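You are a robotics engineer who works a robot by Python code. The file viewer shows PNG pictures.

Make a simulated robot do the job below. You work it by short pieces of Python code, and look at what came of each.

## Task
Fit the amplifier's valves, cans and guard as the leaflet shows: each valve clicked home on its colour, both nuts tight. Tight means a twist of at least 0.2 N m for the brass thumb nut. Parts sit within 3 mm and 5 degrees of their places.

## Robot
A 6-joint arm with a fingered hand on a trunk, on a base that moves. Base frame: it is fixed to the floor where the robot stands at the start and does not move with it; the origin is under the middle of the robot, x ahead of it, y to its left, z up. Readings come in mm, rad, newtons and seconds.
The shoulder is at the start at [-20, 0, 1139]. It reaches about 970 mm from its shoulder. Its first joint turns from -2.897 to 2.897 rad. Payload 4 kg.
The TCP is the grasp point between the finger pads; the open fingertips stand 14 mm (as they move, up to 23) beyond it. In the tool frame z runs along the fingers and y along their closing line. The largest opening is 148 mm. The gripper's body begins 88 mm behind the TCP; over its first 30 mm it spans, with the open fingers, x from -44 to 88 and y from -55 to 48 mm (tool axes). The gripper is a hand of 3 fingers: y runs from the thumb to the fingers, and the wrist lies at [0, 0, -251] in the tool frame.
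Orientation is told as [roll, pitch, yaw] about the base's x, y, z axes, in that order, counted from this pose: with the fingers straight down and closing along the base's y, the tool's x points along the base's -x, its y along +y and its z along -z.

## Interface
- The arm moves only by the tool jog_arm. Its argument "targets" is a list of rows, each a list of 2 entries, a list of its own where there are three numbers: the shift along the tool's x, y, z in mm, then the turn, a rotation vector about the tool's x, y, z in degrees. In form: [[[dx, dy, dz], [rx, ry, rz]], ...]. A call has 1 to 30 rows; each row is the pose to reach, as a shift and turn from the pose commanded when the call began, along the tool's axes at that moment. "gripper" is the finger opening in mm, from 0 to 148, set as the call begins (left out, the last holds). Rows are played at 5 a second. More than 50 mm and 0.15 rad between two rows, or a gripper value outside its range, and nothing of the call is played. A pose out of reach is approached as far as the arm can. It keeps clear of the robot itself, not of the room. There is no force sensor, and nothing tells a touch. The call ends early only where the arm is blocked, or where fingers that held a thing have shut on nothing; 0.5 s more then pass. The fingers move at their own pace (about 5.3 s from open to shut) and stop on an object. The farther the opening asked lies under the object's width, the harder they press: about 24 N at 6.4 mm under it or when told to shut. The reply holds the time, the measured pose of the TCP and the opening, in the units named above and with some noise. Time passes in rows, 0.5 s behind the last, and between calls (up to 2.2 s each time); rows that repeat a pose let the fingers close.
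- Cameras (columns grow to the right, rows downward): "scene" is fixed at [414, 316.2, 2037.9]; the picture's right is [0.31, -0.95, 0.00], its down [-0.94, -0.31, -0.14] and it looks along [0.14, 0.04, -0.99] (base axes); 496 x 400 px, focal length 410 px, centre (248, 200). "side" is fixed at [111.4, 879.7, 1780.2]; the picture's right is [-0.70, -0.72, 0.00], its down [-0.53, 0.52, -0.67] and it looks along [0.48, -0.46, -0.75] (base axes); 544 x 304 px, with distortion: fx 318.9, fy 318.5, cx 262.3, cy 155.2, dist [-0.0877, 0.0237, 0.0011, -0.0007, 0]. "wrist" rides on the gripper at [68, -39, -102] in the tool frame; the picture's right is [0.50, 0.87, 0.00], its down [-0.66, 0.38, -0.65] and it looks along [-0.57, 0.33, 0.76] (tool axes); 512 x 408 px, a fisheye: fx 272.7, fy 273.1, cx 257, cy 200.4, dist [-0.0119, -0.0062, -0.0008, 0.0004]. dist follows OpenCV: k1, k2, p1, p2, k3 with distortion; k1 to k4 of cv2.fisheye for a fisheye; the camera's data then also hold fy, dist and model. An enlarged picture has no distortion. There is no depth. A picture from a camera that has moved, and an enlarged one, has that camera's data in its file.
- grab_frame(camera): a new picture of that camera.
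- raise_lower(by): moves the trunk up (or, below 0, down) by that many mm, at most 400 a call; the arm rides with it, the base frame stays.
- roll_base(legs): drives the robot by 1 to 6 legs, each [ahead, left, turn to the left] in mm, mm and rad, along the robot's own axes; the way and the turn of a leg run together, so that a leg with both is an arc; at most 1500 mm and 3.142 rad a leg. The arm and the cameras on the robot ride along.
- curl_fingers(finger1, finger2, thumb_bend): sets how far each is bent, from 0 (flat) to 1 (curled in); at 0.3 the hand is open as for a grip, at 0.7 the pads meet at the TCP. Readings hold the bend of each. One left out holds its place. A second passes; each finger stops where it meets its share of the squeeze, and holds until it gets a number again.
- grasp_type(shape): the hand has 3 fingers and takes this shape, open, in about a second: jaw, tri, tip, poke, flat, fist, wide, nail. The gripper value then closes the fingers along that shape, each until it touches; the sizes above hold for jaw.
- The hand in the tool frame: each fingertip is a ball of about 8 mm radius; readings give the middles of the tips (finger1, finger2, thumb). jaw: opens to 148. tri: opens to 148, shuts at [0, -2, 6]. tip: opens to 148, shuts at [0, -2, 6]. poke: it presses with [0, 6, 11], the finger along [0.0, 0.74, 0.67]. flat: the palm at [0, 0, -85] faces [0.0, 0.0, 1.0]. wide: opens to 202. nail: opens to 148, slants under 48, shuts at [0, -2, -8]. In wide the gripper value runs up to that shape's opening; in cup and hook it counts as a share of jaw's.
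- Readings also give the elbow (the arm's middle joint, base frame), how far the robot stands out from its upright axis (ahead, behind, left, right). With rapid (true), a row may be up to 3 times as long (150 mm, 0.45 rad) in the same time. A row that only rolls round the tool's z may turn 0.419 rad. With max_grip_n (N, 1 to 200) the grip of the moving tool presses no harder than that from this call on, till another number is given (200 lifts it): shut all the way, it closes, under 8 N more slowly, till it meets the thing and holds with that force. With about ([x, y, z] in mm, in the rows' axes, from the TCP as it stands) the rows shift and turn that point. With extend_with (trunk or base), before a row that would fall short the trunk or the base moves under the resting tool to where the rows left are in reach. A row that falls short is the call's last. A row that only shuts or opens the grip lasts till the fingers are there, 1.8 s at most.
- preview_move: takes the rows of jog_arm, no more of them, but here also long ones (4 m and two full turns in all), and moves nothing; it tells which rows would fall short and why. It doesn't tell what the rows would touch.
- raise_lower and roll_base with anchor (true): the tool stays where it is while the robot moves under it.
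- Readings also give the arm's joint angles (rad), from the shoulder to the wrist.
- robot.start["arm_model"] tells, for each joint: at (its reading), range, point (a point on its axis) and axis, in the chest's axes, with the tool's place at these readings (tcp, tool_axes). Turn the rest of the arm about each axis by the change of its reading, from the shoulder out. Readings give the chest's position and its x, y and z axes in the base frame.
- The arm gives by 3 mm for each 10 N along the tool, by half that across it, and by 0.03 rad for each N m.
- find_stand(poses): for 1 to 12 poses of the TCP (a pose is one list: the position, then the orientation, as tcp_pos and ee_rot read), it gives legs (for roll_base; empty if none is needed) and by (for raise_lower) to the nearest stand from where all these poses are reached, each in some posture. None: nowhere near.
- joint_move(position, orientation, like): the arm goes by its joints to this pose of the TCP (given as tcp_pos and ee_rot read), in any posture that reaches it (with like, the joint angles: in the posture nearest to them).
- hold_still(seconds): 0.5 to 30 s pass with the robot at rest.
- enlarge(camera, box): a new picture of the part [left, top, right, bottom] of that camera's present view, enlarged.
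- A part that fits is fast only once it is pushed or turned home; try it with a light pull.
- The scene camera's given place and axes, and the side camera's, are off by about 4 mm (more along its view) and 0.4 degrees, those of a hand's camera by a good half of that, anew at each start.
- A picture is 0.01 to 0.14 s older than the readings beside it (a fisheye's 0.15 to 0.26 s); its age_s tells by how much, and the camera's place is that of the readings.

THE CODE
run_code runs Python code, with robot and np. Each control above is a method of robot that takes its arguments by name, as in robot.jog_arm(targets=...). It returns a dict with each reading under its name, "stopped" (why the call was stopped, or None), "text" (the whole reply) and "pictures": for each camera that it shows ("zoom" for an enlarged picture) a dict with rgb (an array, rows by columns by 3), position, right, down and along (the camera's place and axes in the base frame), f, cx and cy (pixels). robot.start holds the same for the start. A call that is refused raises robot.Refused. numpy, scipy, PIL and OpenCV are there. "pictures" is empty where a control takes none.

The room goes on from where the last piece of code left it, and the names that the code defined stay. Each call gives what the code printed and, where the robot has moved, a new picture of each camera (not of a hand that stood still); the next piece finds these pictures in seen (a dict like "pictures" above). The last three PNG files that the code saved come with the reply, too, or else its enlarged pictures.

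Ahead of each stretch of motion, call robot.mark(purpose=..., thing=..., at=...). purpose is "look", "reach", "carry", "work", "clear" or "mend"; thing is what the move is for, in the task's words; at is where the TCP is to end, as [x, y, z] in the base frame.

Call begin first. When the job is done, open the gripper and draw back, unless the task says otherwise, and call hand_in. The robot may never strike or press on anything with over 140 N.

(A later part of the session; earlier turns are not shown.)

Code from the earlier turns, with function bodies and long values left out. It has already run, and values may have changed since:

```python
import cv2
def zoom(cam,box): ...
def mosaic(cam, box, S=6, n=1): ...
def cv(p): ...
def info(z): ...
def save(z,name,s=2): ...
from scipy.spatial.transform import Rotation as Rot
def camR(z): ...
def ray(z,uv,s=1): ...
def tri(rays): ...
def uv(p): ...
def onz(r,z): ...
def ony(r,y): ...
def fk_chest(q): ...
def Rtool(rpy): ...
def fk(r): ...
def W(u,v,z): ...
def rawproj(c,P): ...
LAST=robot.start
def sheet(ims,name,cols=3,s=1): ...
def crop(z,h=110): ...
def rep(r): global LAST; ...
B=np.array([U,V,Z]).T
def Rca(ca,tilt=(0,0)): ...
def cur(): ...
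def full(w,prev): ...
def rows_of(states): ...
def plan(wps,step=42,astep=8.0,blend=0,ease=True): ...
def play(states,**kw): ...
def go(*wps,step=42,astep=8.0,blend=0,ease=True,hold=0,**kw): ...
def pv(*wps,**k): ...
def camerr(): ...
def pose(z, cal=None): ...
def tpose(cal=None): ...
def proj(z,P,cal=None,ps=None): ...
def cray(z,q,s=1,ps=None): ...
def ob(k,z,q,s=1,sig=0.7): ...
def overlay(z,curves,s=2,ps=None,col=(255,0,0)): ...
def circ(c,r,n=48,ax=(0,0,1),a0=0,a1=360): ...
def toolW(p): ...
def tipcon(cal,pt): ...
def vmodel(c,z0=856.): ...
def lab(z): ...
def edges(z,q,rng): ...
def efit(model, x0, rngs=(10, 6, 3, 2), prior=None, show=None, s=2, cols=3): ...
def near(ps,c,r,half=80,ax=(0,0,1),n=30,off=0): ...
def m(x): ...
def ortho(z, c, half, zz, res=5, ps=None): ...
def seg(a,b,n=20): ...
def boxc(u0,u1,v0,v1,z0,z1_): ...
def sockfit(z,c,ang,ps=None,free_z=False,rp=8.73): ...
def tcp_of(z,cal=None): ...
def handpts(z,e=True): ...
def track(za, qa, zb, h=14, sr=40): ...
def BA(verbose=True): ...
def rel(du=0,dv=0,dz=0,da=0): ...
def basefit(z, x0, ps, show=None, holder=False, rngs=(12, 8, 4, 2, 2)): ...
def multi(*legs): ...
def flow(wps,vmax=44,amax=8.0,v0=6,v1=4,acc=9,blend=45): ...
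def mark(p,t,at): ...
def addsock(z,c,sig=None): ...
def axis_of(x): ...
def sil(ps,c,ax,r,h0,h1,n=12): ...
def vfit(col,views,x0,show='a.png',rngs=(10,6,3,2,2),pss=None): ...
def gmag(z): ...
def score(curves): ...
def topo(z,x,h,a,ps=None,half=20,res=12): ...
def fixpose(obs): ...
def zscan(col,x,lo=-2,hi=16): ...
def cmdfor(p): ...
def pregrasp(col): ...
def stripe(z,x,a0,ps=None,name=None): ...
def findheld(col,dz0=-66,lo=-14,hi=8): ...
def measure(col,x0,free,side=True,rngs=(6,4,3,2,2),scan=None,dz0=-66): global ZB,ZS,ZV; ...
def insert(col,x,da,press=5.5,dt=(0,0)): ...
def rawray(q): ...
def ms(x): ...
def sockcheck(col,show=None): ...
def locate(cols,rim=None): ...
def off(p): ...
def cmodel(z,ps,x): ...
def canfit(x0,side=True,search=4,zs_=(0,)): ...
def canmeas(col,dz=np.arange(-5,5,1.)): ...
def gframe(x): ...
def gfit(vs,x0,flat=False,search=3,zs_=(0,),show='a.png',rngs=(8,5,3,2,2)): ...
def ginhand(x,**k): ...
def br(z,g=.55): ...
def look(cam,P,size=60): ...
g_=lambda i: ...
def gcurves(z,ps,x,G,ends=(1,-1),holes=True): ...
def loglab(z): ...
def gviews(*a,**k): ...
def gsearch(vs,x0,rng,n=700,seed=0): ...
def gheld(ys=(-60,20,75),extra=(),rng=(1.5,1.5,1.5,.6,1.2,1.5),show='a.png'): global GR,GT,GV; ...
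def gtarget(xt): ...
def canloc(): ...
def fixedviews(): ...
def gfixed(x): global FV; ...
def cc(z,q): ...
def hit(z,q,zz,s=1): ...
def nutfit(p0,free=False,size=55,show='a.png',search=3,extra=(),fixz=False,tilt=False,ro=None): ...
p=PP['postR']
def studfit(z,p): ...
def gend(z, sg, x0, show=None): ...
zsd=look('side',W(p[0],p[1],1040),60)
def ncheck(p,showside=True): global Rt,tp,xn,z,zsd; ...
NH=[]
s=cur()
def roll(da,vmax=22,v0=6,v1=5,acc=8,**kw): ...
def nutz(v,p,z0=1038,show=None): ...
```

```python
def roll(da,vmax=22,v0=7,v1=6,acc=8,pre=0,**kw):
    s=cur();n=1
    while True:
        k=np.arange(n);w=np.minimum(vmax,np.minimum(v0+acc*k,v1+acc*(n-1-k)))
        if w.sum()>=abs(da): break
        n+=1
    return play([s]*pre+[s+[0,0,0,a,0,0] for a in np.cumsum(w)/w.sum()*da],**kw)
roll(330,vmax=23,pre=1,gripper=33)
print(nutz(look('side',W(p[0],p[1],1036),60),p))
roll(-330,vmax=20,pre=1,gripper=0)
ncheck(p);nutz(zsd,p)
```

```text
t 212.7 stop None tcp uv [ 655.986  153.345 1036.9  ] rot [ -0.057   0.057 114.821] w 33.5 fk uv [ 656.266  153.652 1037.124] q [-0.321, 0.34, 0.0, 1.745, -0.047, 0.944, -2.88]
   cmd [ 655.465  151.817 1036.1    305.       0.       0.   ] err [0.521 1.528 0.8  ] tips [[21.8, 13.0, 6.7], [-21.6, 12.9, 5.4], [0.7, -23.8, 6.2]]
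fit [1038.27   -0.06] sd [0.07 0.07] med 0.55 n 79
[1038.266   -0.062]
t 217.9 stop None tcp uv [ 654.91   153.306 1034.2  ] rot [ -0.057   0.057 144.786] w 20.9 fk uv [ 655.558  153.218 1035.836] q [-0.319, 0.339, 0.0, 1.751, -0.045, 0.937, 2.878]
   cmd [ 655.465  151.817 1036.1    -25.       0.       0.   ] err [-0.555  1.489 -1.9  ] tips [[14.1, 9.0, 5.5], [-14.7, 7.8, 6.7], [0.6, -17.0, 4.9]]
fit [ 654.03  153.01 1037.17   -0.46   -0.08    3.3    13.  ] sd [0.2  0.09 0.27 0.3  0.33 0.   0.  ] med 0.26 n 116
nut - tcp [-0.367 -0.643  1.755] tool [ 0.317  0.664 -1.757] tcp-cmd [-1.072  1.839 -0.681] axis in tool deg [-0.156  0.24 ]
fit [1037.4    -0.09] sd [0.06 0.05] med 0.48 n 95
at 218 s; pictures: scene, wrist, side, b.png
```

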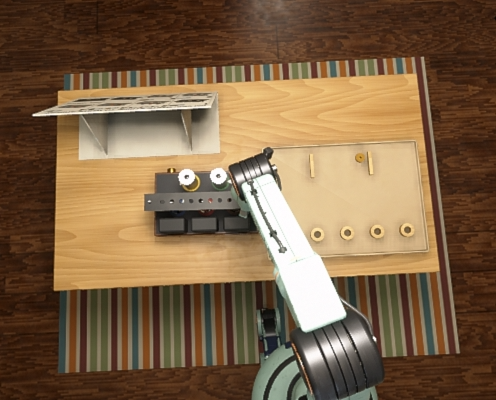

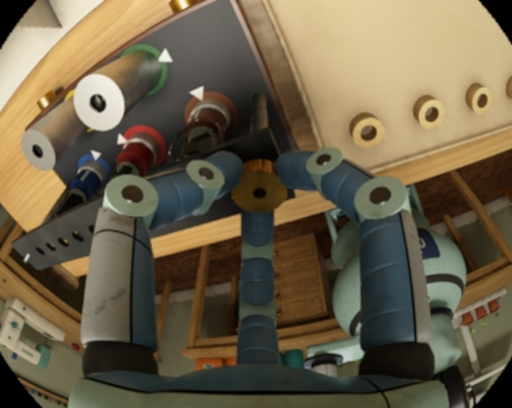

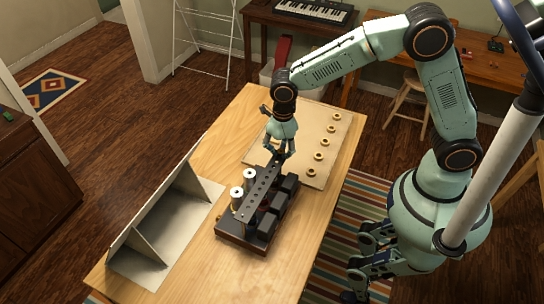

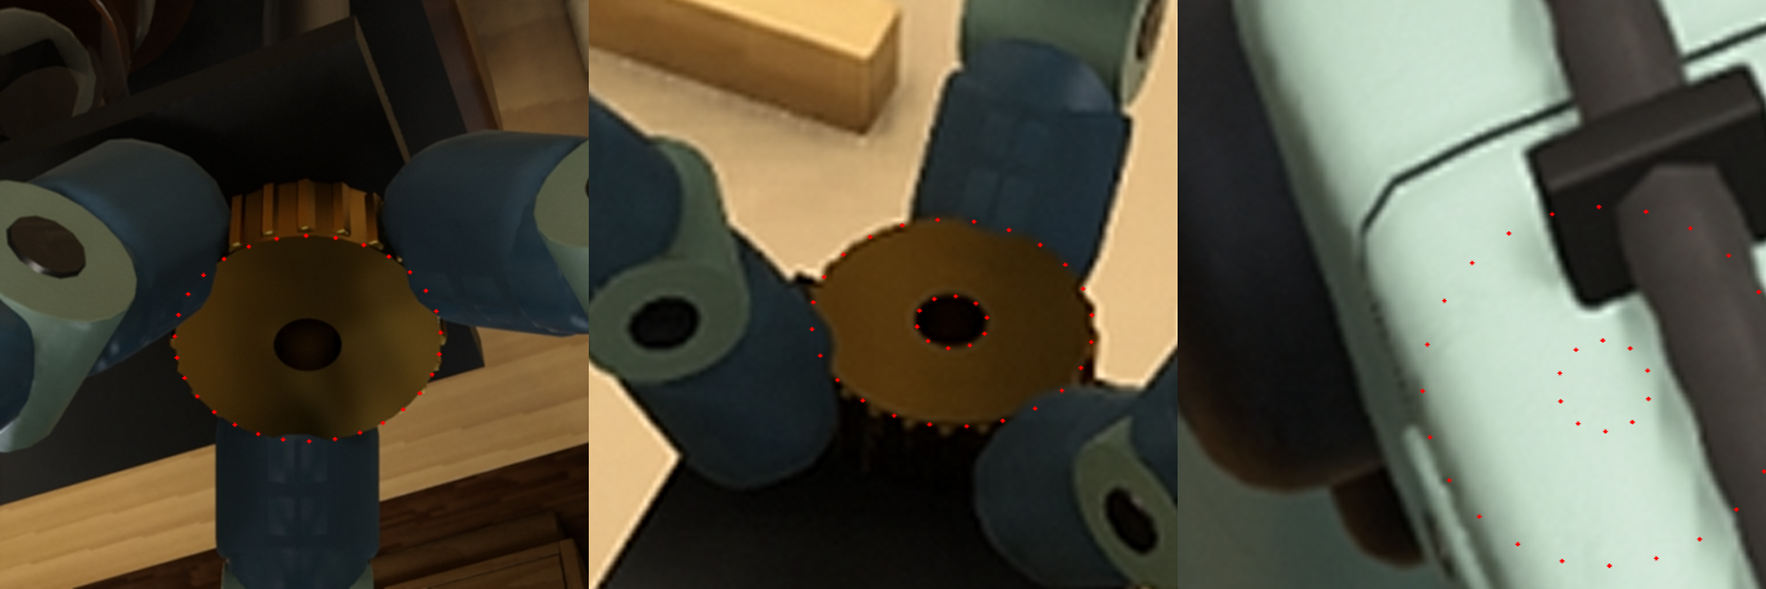

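```python
def stroke(p,da=330,w=33,**kw):
    roll(330,vmax=23,pre=1,gripper=w)
    roll(-da,vmax=20,pre=1,gripper=0,**kw)
    ncheck(p);return nutz(zsd,p)
stroke(p)
```

```text
t 222.6 stop None tcp uv [ 655.131  151.846 1036.7  ] rot [ -0.115  -0.057 114.878] w 34.0 fk uv [ 655.035  152.189 1036.826] q [-0.319, 0.337, 0.0, 1.751, -0.047, 0.941, -2.882]
   cmd [ 655.465  151.817 1036.1    305.       0.       0.   ] err [-0.334  0.029  0.6  ] tips [[21.5, 12.4, 5.8], [-20.6, 12.5, 5.9], [0.2, -23.5, 5.7]]
t 227.9 stop None tcp uv [ 654.989  151.153 1034.6  ] rot [ -0.229   0.115 144.786] w 21.8 fk uv [ 655.04   152.803 1034.827] q [-0.319, 0.339, 0.0, 1.754, -0.045, 0.934, 2.876]
   cmd [ 655.465  151.817 1036.1    -25.       0.       0.   ] err [-0.476 -0.664 -1.5  ] tips [[14.7, 9.2, 5.4], [-16.0, 9.3, 4.7], [0.0, -17.0, 5.3]]
fit [ 653.9   152.69 1036.12   -0.74    0.15    3.3    13.  ] sd [0.22 0.1  0.29 0.33 0.33 0.   0.  ] med 0.22 n 114
nut - tcp [-0.575  0.224  1.369] tool [-0.512  0.336 -1.371] tcp-cmd [-0.991  0.645 -1.349] axis in tool deg [-0.474  0.288]
fit [1036.47   -0.09] sd [0.06 0.04] med 0.03 n 88
at 228 s; pictures: scene, wrist, side, b.png
```

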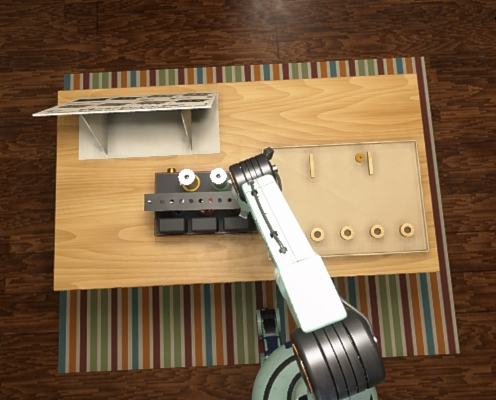

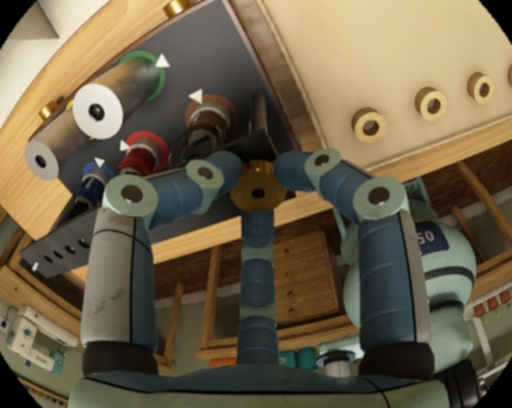

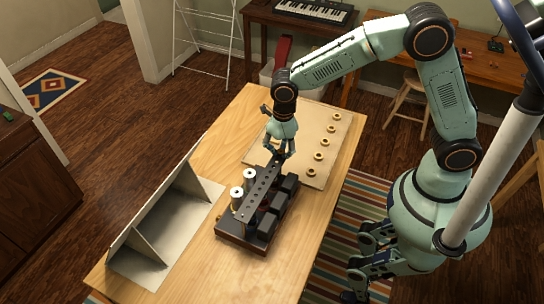

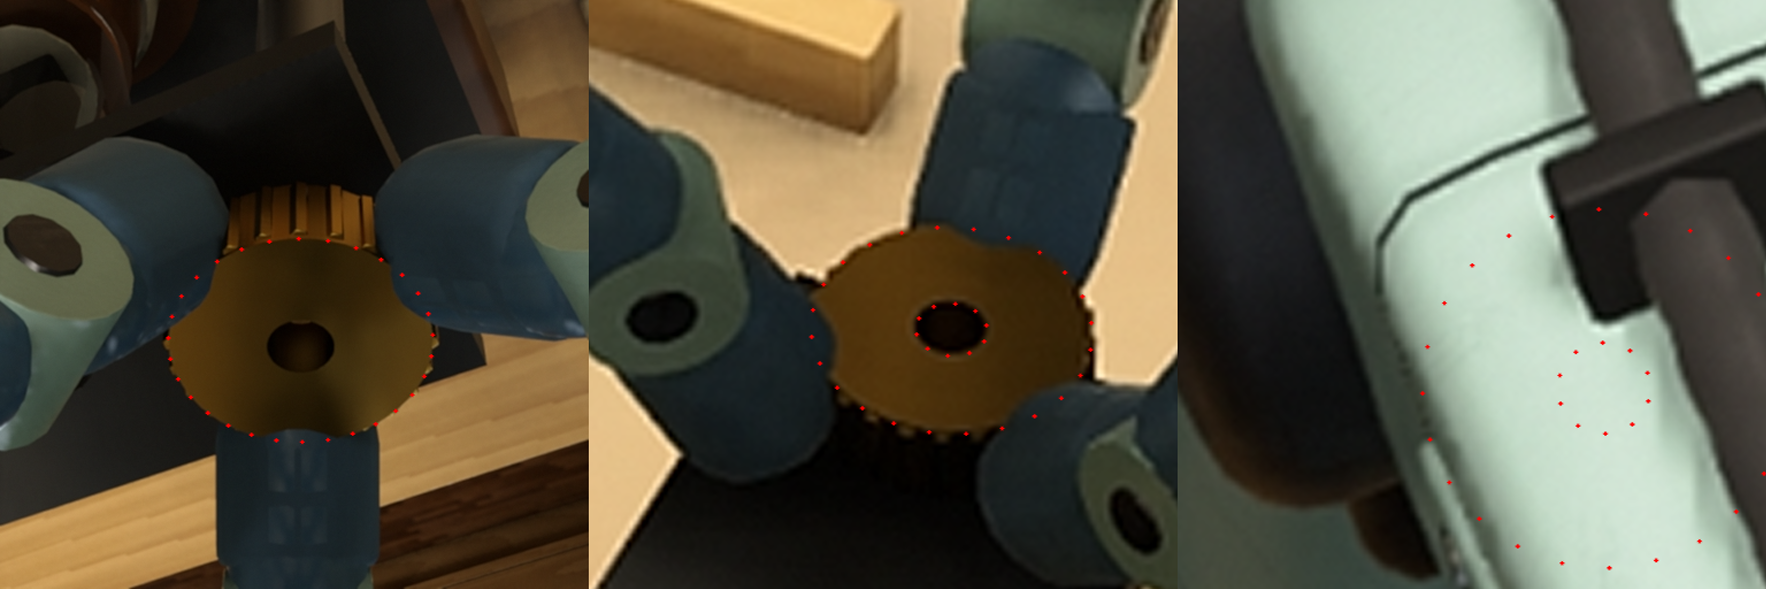

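```python
def roll(da,vmax=22,v0=7,v1=6,acc=8,pre=0,sh=(0,0,0),**kw):
    s=cur();n=1
    while True:
        k=np.arange(n);w=np.minimum(vmax,np.minimum(v0+acc*k,v1+acc*(n-1-k)))
        if w.sum()>=abs(da): break
        n+=1
    return play([s]*pre+[s+[*sh,a,0,0] for a in np.cumsum(w)/w.sum()*da],**kw)
def stroke(p,da=330,w=33,sh=(0,0,0),back=330,**kw):
    roll(back,vmax=23,pre=1,gripper=w,sh=sh)
    roll(-da,vmax=20,pre=1,gripper=0,**kw)
    ncheck(p);return nutz(zsd,p)
stroke(p,sh=(.4,0,-1))
```

```text
t 232.5 stop None tcp uv [ 656.275  152.074 1035.6  ] rot [ -0.172   0.    114.935] w 33.8 fk uv [ 656.703  152.805 1036.331] q [-0.319, 0.339, 0.0, 1.749, -0.047, 0.937, -2.885]
   cmd [ 655.865  151.817 1035.1    305.       0.       0.   ] err [0.409 0.257 0.5  ] tips [[20.5, 12.4, 5.9], [-20.7, 11.4, 6.0], [-0.3, -24.9, 5.2]]
t 238.1 stop None tcp uv [ 655.461  152.471 1034.9  ] rot [  0.115  -0.172 144.672] w 21.2 fk uv [ 655.671  153.46  1035.261] q [-0.318, 0.344, 0.0, 1.744, -0.04, 0.946, 2.871]
   cmd [ 655.865  151.817 1035.1    -25.       0.       0.   ] err [-0.404  0.654 -0.2  ] tips [[15.7, 9.6, 5.2], [-15.9, 9.1, 6.1], [-0.1, -16.6, 4.9]]
fit [ 654.95  152.68 1036.18   -0.15    0.06    3.3    13.  ] sd [0.27 0.13 0.36 0.38 0.34 0.   0.  ] med 0.28 n 105
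nut - tcp [-0.812 -0.305  0.12 ] tool [-0.219  0.84  -0.116] tcp-cmd [-0.102  1.168  0.957] axis in tool deg [-0.494  0.279]
fit [1035.58   -0.09] sd [0.06 0.05] med 0.46 n 84
at 238 s; pictures: scene, wrist, side, b.png
```

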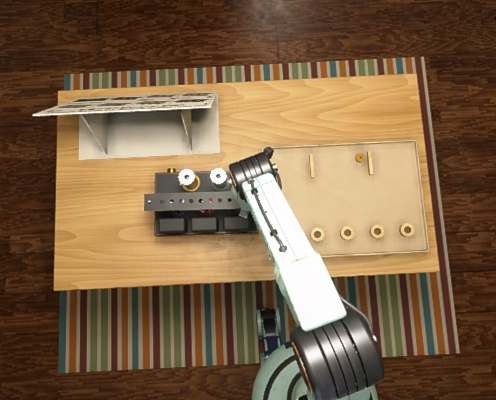

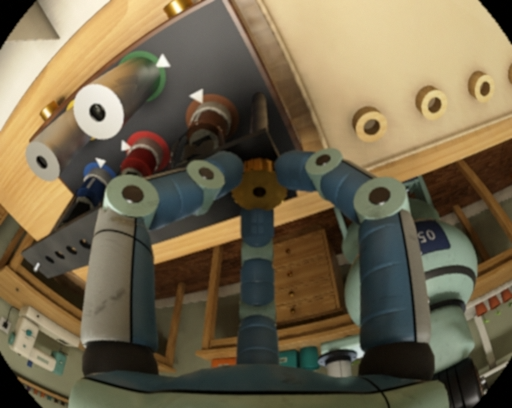

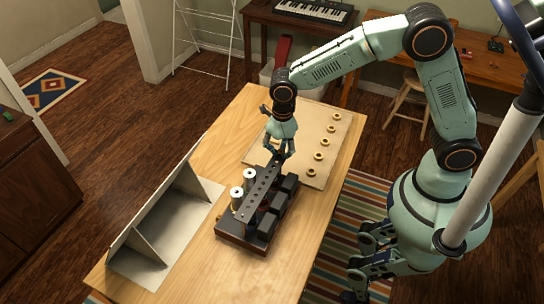

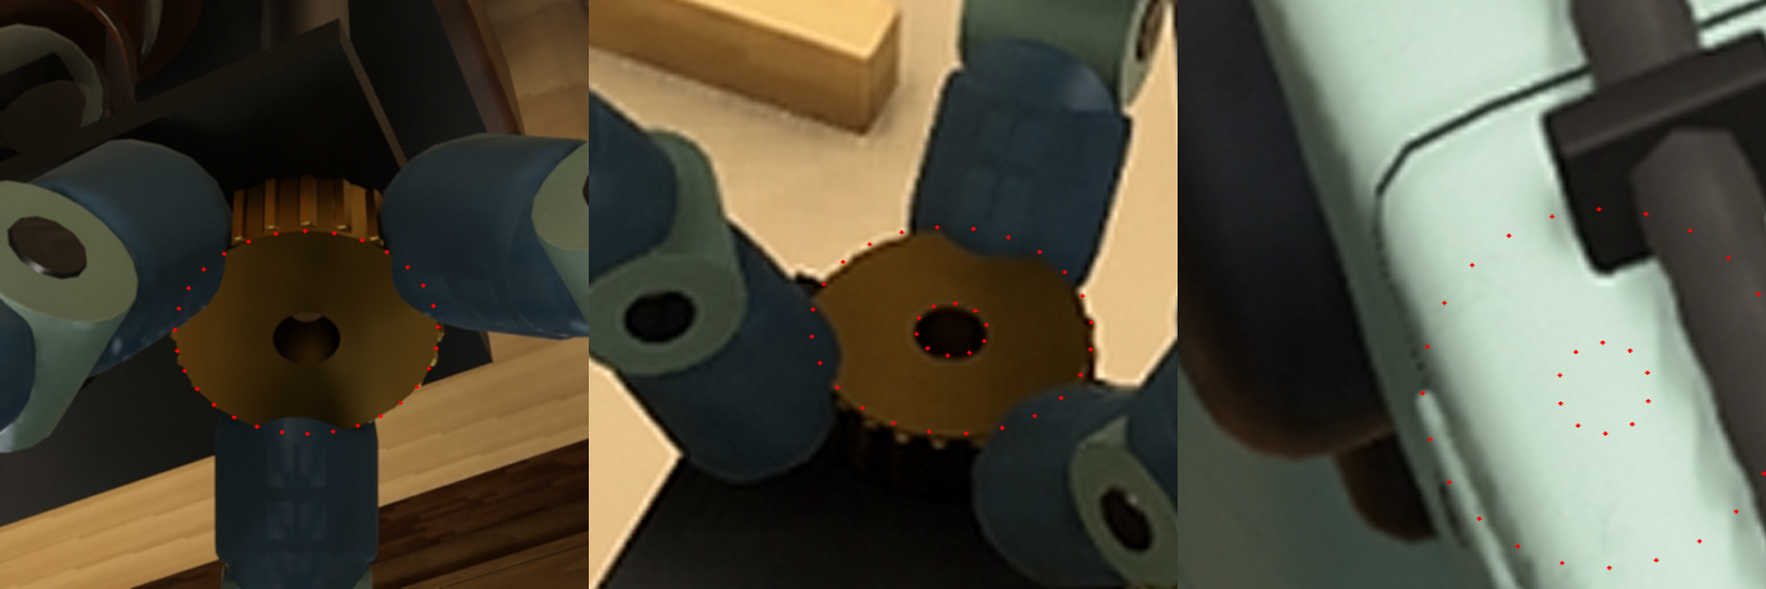

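```python
TV=[]
def toolview():
    # fixed box in the wrist picture, so that finger give and knurl slip can be compared
    v=zoom('wrist',[208,140,312,244]);v['cam']='wrist';v['t']=LAST['time']
    yaw=np.degrees(LAST['ee_rot'][2])+190.3-cur()[3];yaw=(yaw+180)%360-180
    Rt=tcp_of(v)[1];e=np.degrees(Rot.from_matrix(Rt@(B.T@Rca(cur()[3])).T).as_rotvec())
    print('ca',cur()[3],'yaw lag',round(yaw,2),'cam lag',e.round(2));TV.append((cur()[3],v,yaw))
    sheet([t[1] for t in TV[-3:]],'a.png',3,1.15)
roll(330,vmax=23,pre=1,gripper=33,sh=(-.2,0,-.5))
roll(-90,vmax=20,pre=1,gripper=0,max_grip_n=200);toolview()
ncheck(p);nutz(zsd,p)
```

```text
t 243.2 stop None tcp uv [ 655.454  152.155 1034.9  ] rot [ -0.057  -0.229 114.763] w 31.0 fk uv [ 655.95   152.642 1035.815] q [-0.318, 0.34, 0.0, 1.749, -0.044, 0.939, -2.883]
   cmd [ 655.665  151.817 1034.6    305.       0.       0.   ] err [-0.211  0.338  0.3  ] tips [[21.2, 12.2, 5.4], [-21.2, 12.0, 6.2], [-0.5, -24.0, 6.3]]
t 245.8 stop None tcp uv [ 655.568  151.583 1033.2  ] rot [-0.057  0.057 24.809] w 20.1 fk uv [ 655.258  151.754 1034.932] q [-0.319, 0.342, 0.0, 1.749, -0.049, 0.941, -1.309]
   cmd [ 655.665  151.817 1034.6    215.       0.       0.   ] err [-0.097 -0.234 -1.4  ] tips [[15.8, 8.4, 4.7], [-14.4, 9.7, 5.3], [-0.5, -15.3, 5.8]]
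ca 215.0 yaw lag 0.11 cam lag [-0.13 -0.01 -0.04]
fit [ 655.8   152.51 1036.13    0.28    0.13    3.3    13.  ] sd [0.21 0.16 0.32 0.35 0.33 0.   0.  ] med 0.18 n 106
nut - tcp [-0.889  0.8    0.618] tool [ 0.817  0.873 -0.62 ] tcp-cmd [ 1.022 -0.107  0.912] axis in tool deg [-0.289 -0.025]
fit [1035.32   -0.11] sd [0.07 0.05] med 0.48 n 85
at 246 s; pictures: scene, wrist, side, a.png, b.png
```

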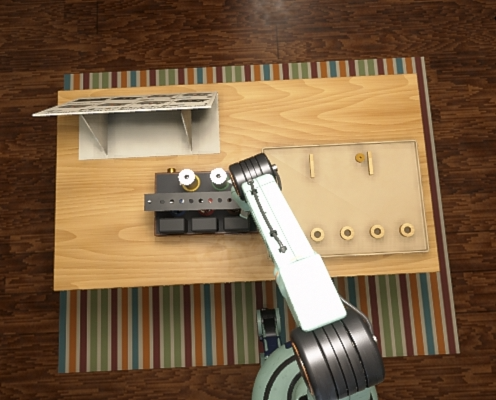

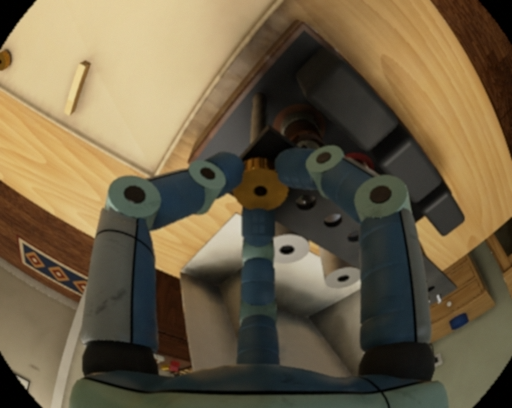

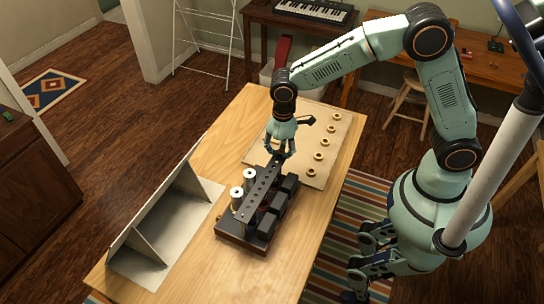

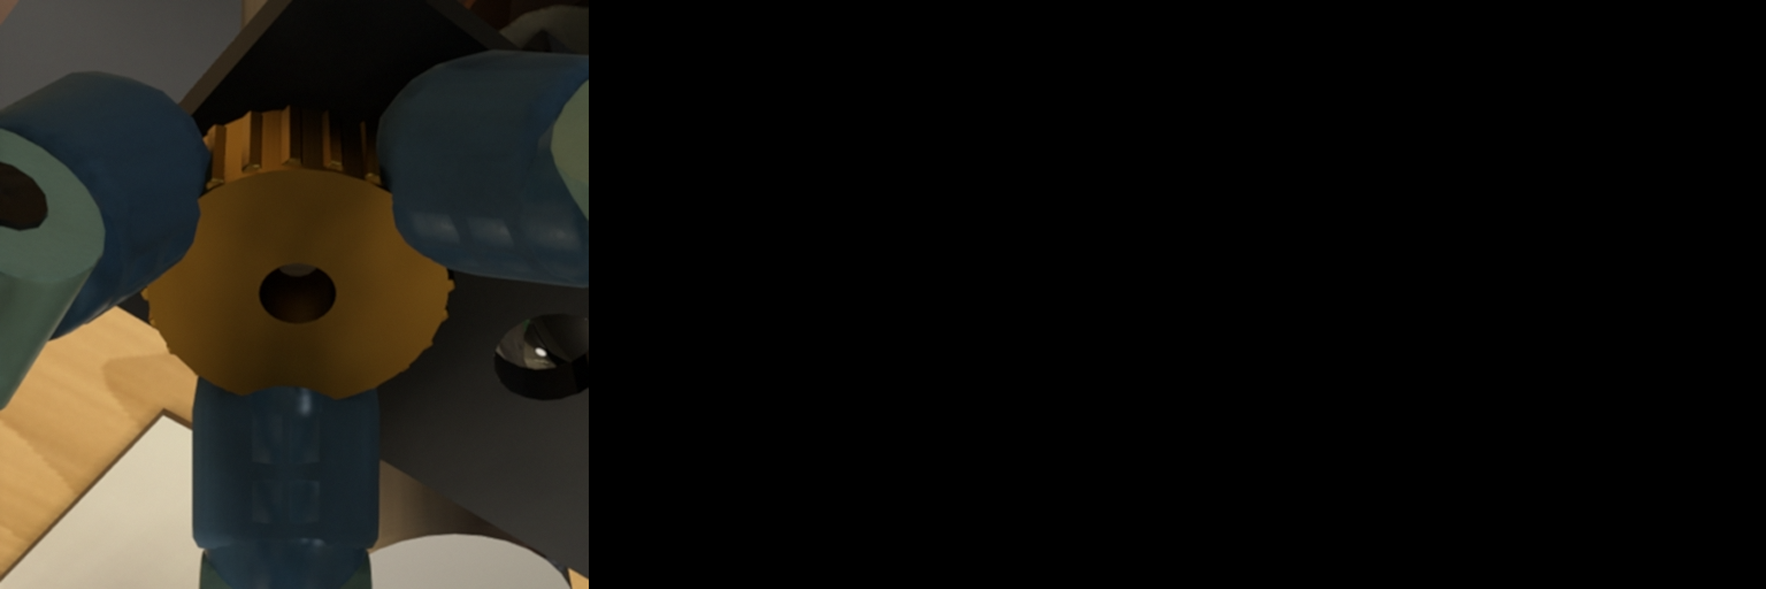

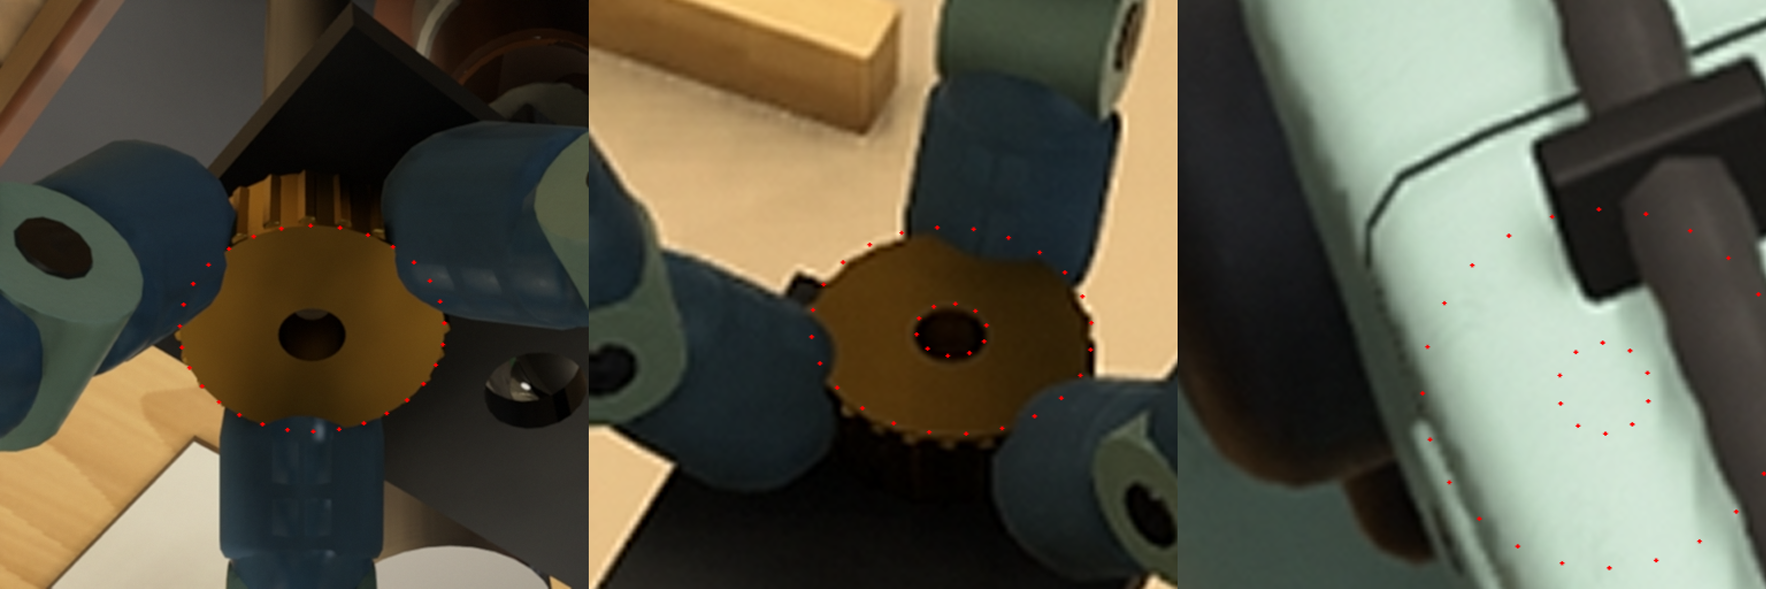

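```python
roll(-52,vmax=14);toolview()
nutz(look('side',W(p[0],p[1],1036),60),p,1036)
```

```text
t 247.1 stop None tcp uv [ 654.485  151.228 1033.5  ] rot [ -0.286   0.286 -27.33 ] w 20.1 fk uv [ 654.307  151.986 1034.657] q [-0.318, 0.344, 0.0, 1.747, -0.045, 0.946, -0.401]
   cmd [ 655.665  151.817 1034.6    163.       0.       0.   ] err [-1.181 -0.59  -1.1  ] tips [[16.5, 9.1, 5.1], [-14.4, 9.7, 5.3], [-0.5, -15.3, 5.8]]
ca 163.0 yaw lag -0.03 cam lag [-0.    0.38 -0.12]
fit [1035.15   -0.12] sd [0.13 0.11] med 1.11 n 55
at 247 s; pictures: scene, wrist, side, a.png
```

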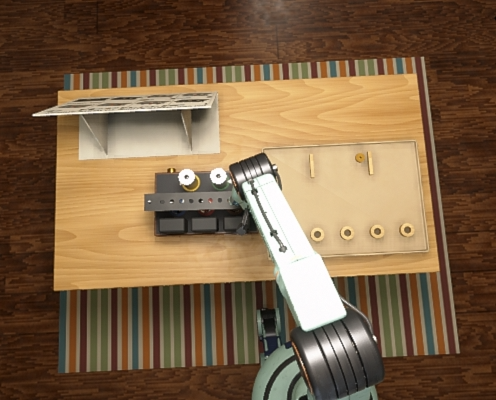

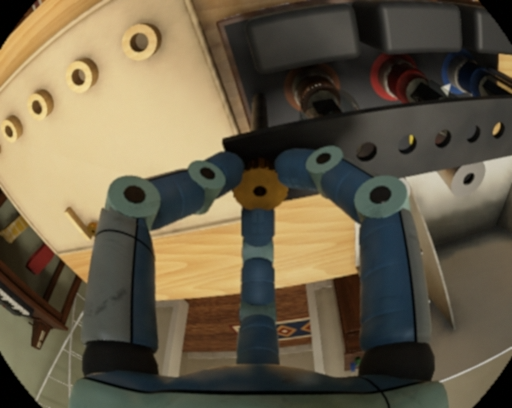

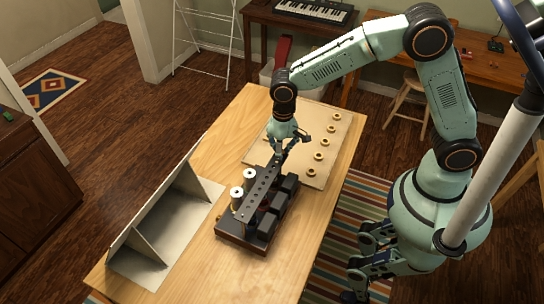

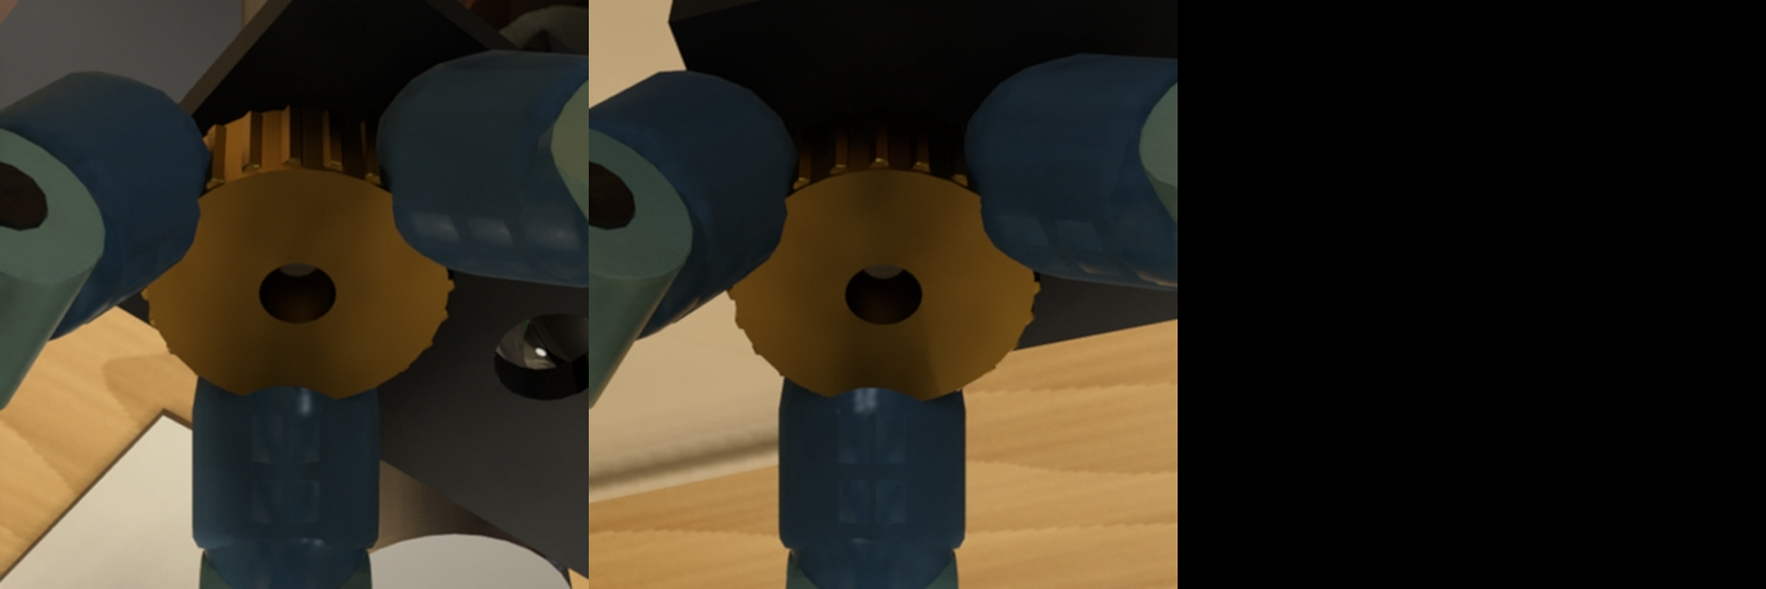

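```python
roll(-52,vmax=14);toolview()
nutz(look('side',W(p[0],p[1],1036),60),p,1036)
```

```text
t 248.4 stop None tcp uv [ 654.142  151.457 1033.3  ] rot [ -0.057  -0.286 -79.297] w 20.1 fk uv [ 654.178  151.863 1034.186] q [-0.319, 0.342, 0.0, 1.752, -0.049, 0.939, 0.508]
   cmd [ 655.665  151.817 1034.6    111.       0.       0.   ] err [-1.524 -0.361 -1.3  ] tips [[16.8, 6.6, 5.0], [-13.9, 8.8, 5.4], [0.0, -17.3, 5.6]]
ca 111.0 yaw lag 0.0 cam lag [-0.24 -0.06 -0.04]
fit [1035.16   -0.12] sd [0.07 0.05] med 0.5 n 80
at 248 s; pictures: scene, wrist, side, a.png
```

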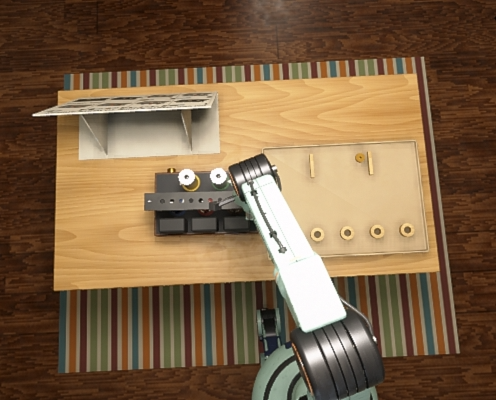

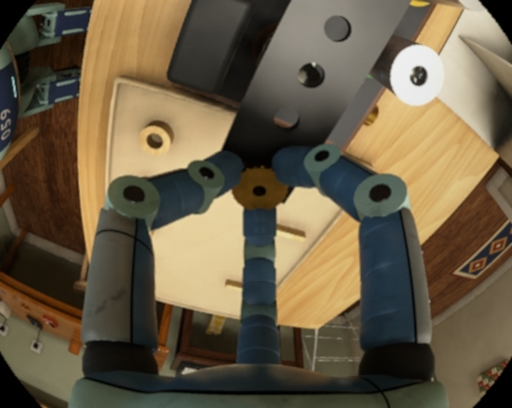

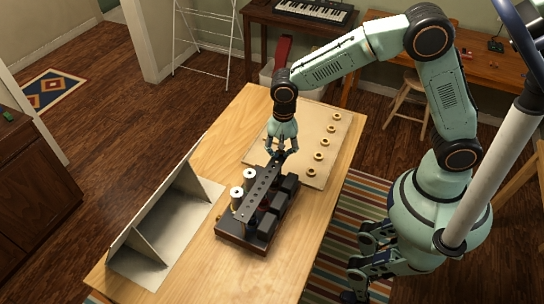

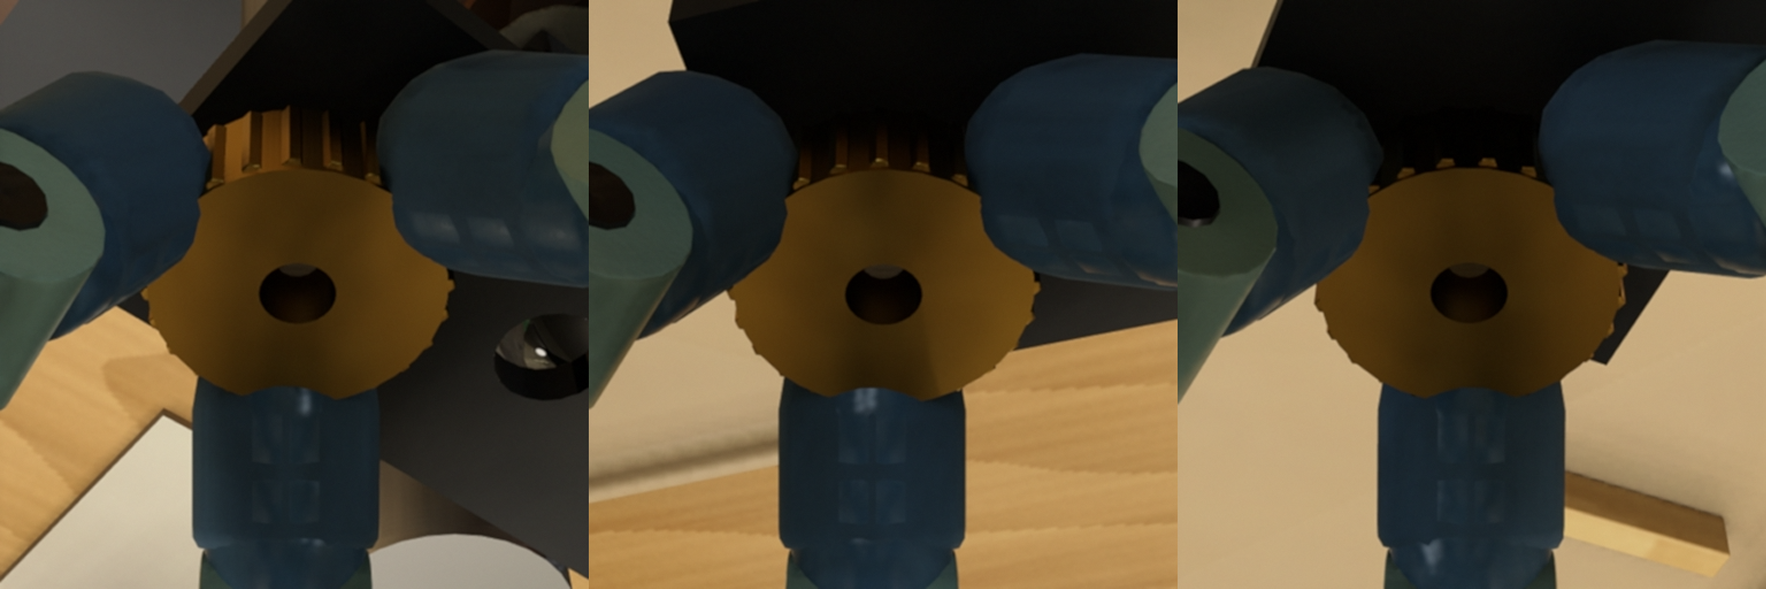

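```python
def knurl(v,show=None):
    ps=pose(v);tp,Rt=tcp_of(v)
    mm=lambda x:[(v,circ(x,r,n),ps) for r,n in((3.3,40),(13.0,90))]
    x0=tp+Rt@[-.5,1.2,-.5];b=max((score(mm(x0+[a,b,0])),a,b) for a in np.arange(-3,3.1,.3) for b in np.arange(-3,3.1,.3))
    import io,contextlib
    with contextlib.redirect_stdout(io.StringIO()): c=efit(mm,x0+[b[1],b[2],0],rngs=(6,4,3,2))
    d=ps[0]-c;a0=np.degrees(np.arctan2(d[1],d[0]));A=a0+np.arange(-32,32,.125)
    rr=np.arange(11.5,16,.04);G=np.stack([c[0]+np.outer(rr,np.cos(np.radians(A))),c[1]+np.outer(rr,np.sin(np.radians(A))),np.full((len(rr),len(A)),c[2])],-1)
    q=proj(v,G.reshape(-1,3),ps=ps).reshape(len(rr),len(A),2).astype(np.float32);im=cv2.remap(v['rgb'],q[...,0],q[...,1],cv2.INTER_CUBIC)
    g=im[(rr>13.45)&(rr<13.95)].astype(float);g=(g[...,2]+g[...,1]-.7*g[...,0]).mean(0);k=abs(A-a0)<22.5
    ph=np.degrees(np.angle(((g-g[k].mean())*np.exp(24j*np.radians(A)))[k].sum()))/24
    cam=Rt@[68,-39,0];ca=np.degrees(np.arctan2(cam[1],cam[0]))
    im=np.clip(im*2.,0,255).astype(np.uint8)
    for j in np.where(abs((A-ph+7.5)%15-7.5)<.07)[0]: im[:25,j]=(255,0,0)
    print('knurl phase world',round(ph%15,2),'in hand',round((ph-ca)%15,2),'nut in tool',(Rt.T@(c-tp)).round(2))
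    return im
roll(-10,vmax=5);toolview()
sheet([knurl(t[1]) for t in TV],'b.png',1,1.5)
```

```text
t 249.1 stop None tcp uv [ 654.014  151.396 1033.4  ] rot [ -0.057   0.115 -89.038] w 20.1 fk uv [ 654.491  151.861 1034.528] q [-0.316, 0.34, 0.0, 1.754, -0.042, 0.935, 0.672]
   cmd [ 655.665  151.817 1034.6    101.       0.       0.   ] err [-1.651 -0.421 -1.2  ] tips [[16.8, 6.6, 5.0], [-13.2, 9.8, 5.4], [0.0, -17.3, 5.6]]
ca 101.0 yaw lag 0.26 cam lag [0.16 0.07 0.24]
knurl phase world 7.21 in hand 2.41 nut in tool [-0.28  1.57 -0.58]
knurl phase world 14.48 in hand 1.76 nut in tool [-0.51  1.42 -0.57]
knurl phase world 14.38 in hand 8.58 nut in tool [-0.22  0.92 -0.95]
knurl phase world 6.7 in hand 10.63 nut in tool [-0.26  1.06 -0.59]
at 249 s; pictures: scene, wrist, side, a.png, b.png
```

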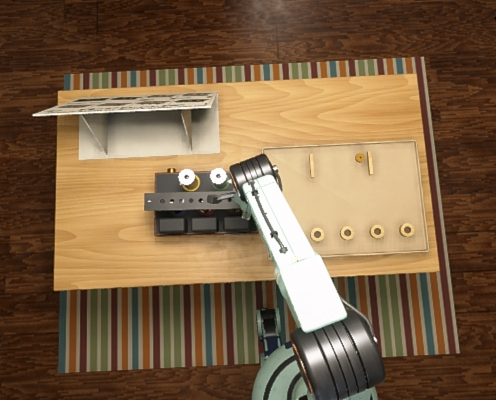

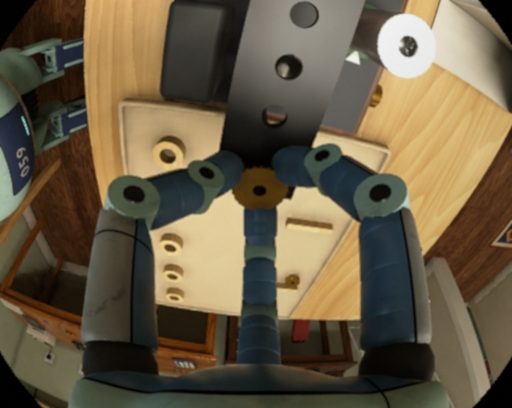

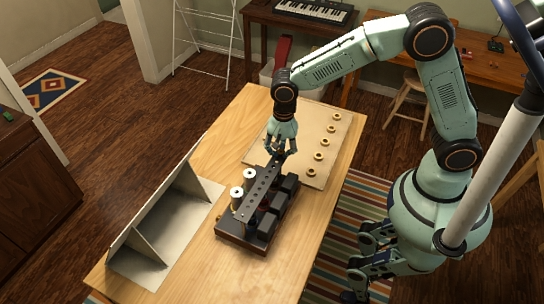

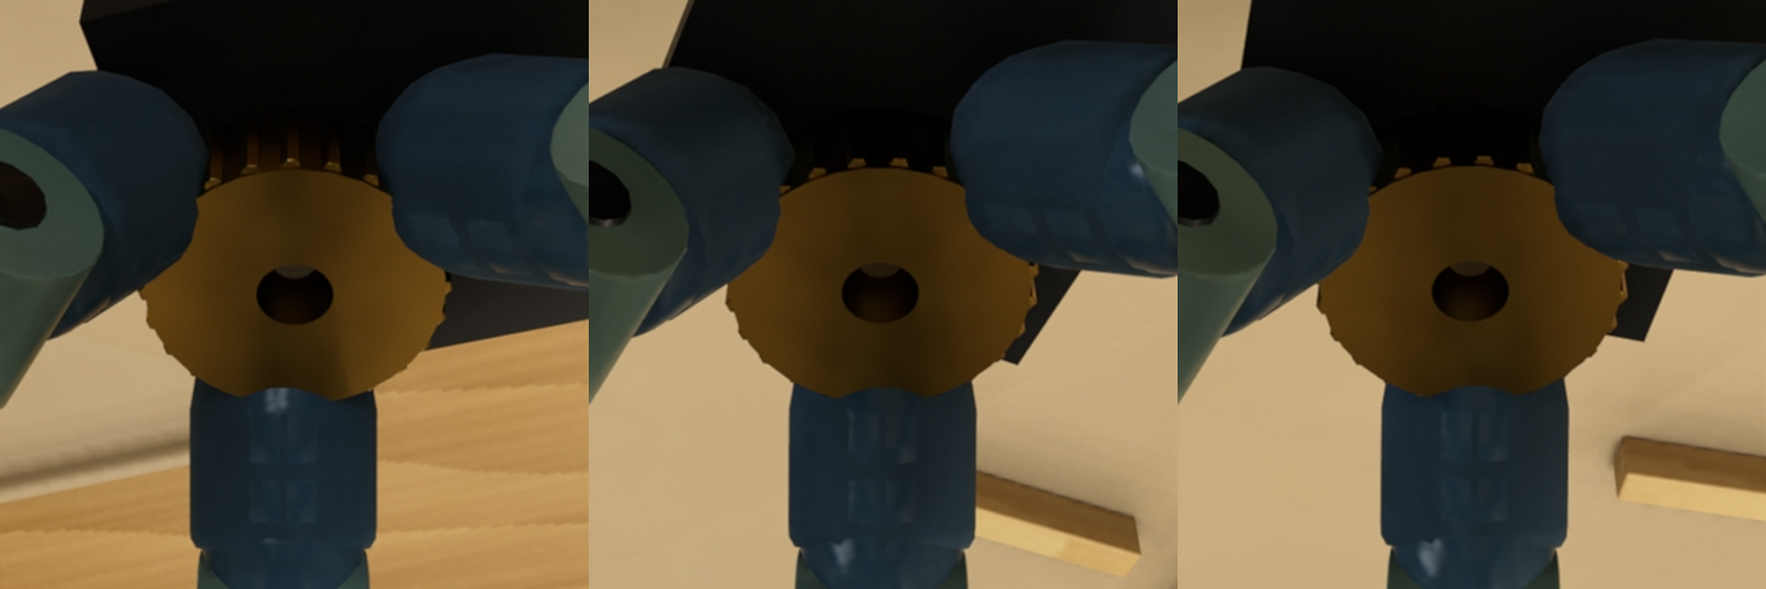

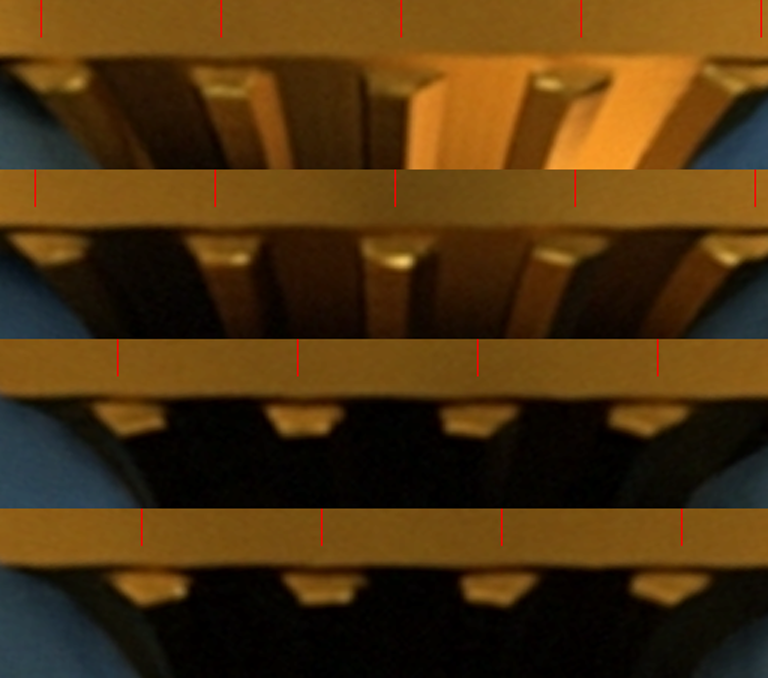

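```python
roll(-25,vmax=7);toolview()
sheet([knurl(t[1]) for t in TV[-2:]],'b.png',1,1.5)
```

```text
t 250.4 stop None tcp uv [ 655.064  160.261 1032.9  ] rot [   0.       0.172 -114.362] w 18.4 fk uv [ 655.556  160.356 1033.31 ] q [-0.328, 0.342, 0.0, 1.749, -0.042, 0.935, 1.122]
   cmd [ 655.665  151.817 1034.6     76.       0.       0.   ] err [-0.602  8.444 -1.7  ] tips [[10.6, 6.1, 2.7], [-8.7, -12.4, -1.4], [0.0, -10.8, 2.6]]
ca 76.0 yaw lag -0.06 cam lag [ 0.2  -0.16 -0.02]
knurl phase world 6.7 in hand 10.63 nut in tool [-0.26  1.06 -0.59]
knurl phase world 6.6 in hand 5.78 nut in tool [ 1.17 -1.26 -0.28]
at 250 s; pictures: scene, wrist, side, a.png, b.png
```

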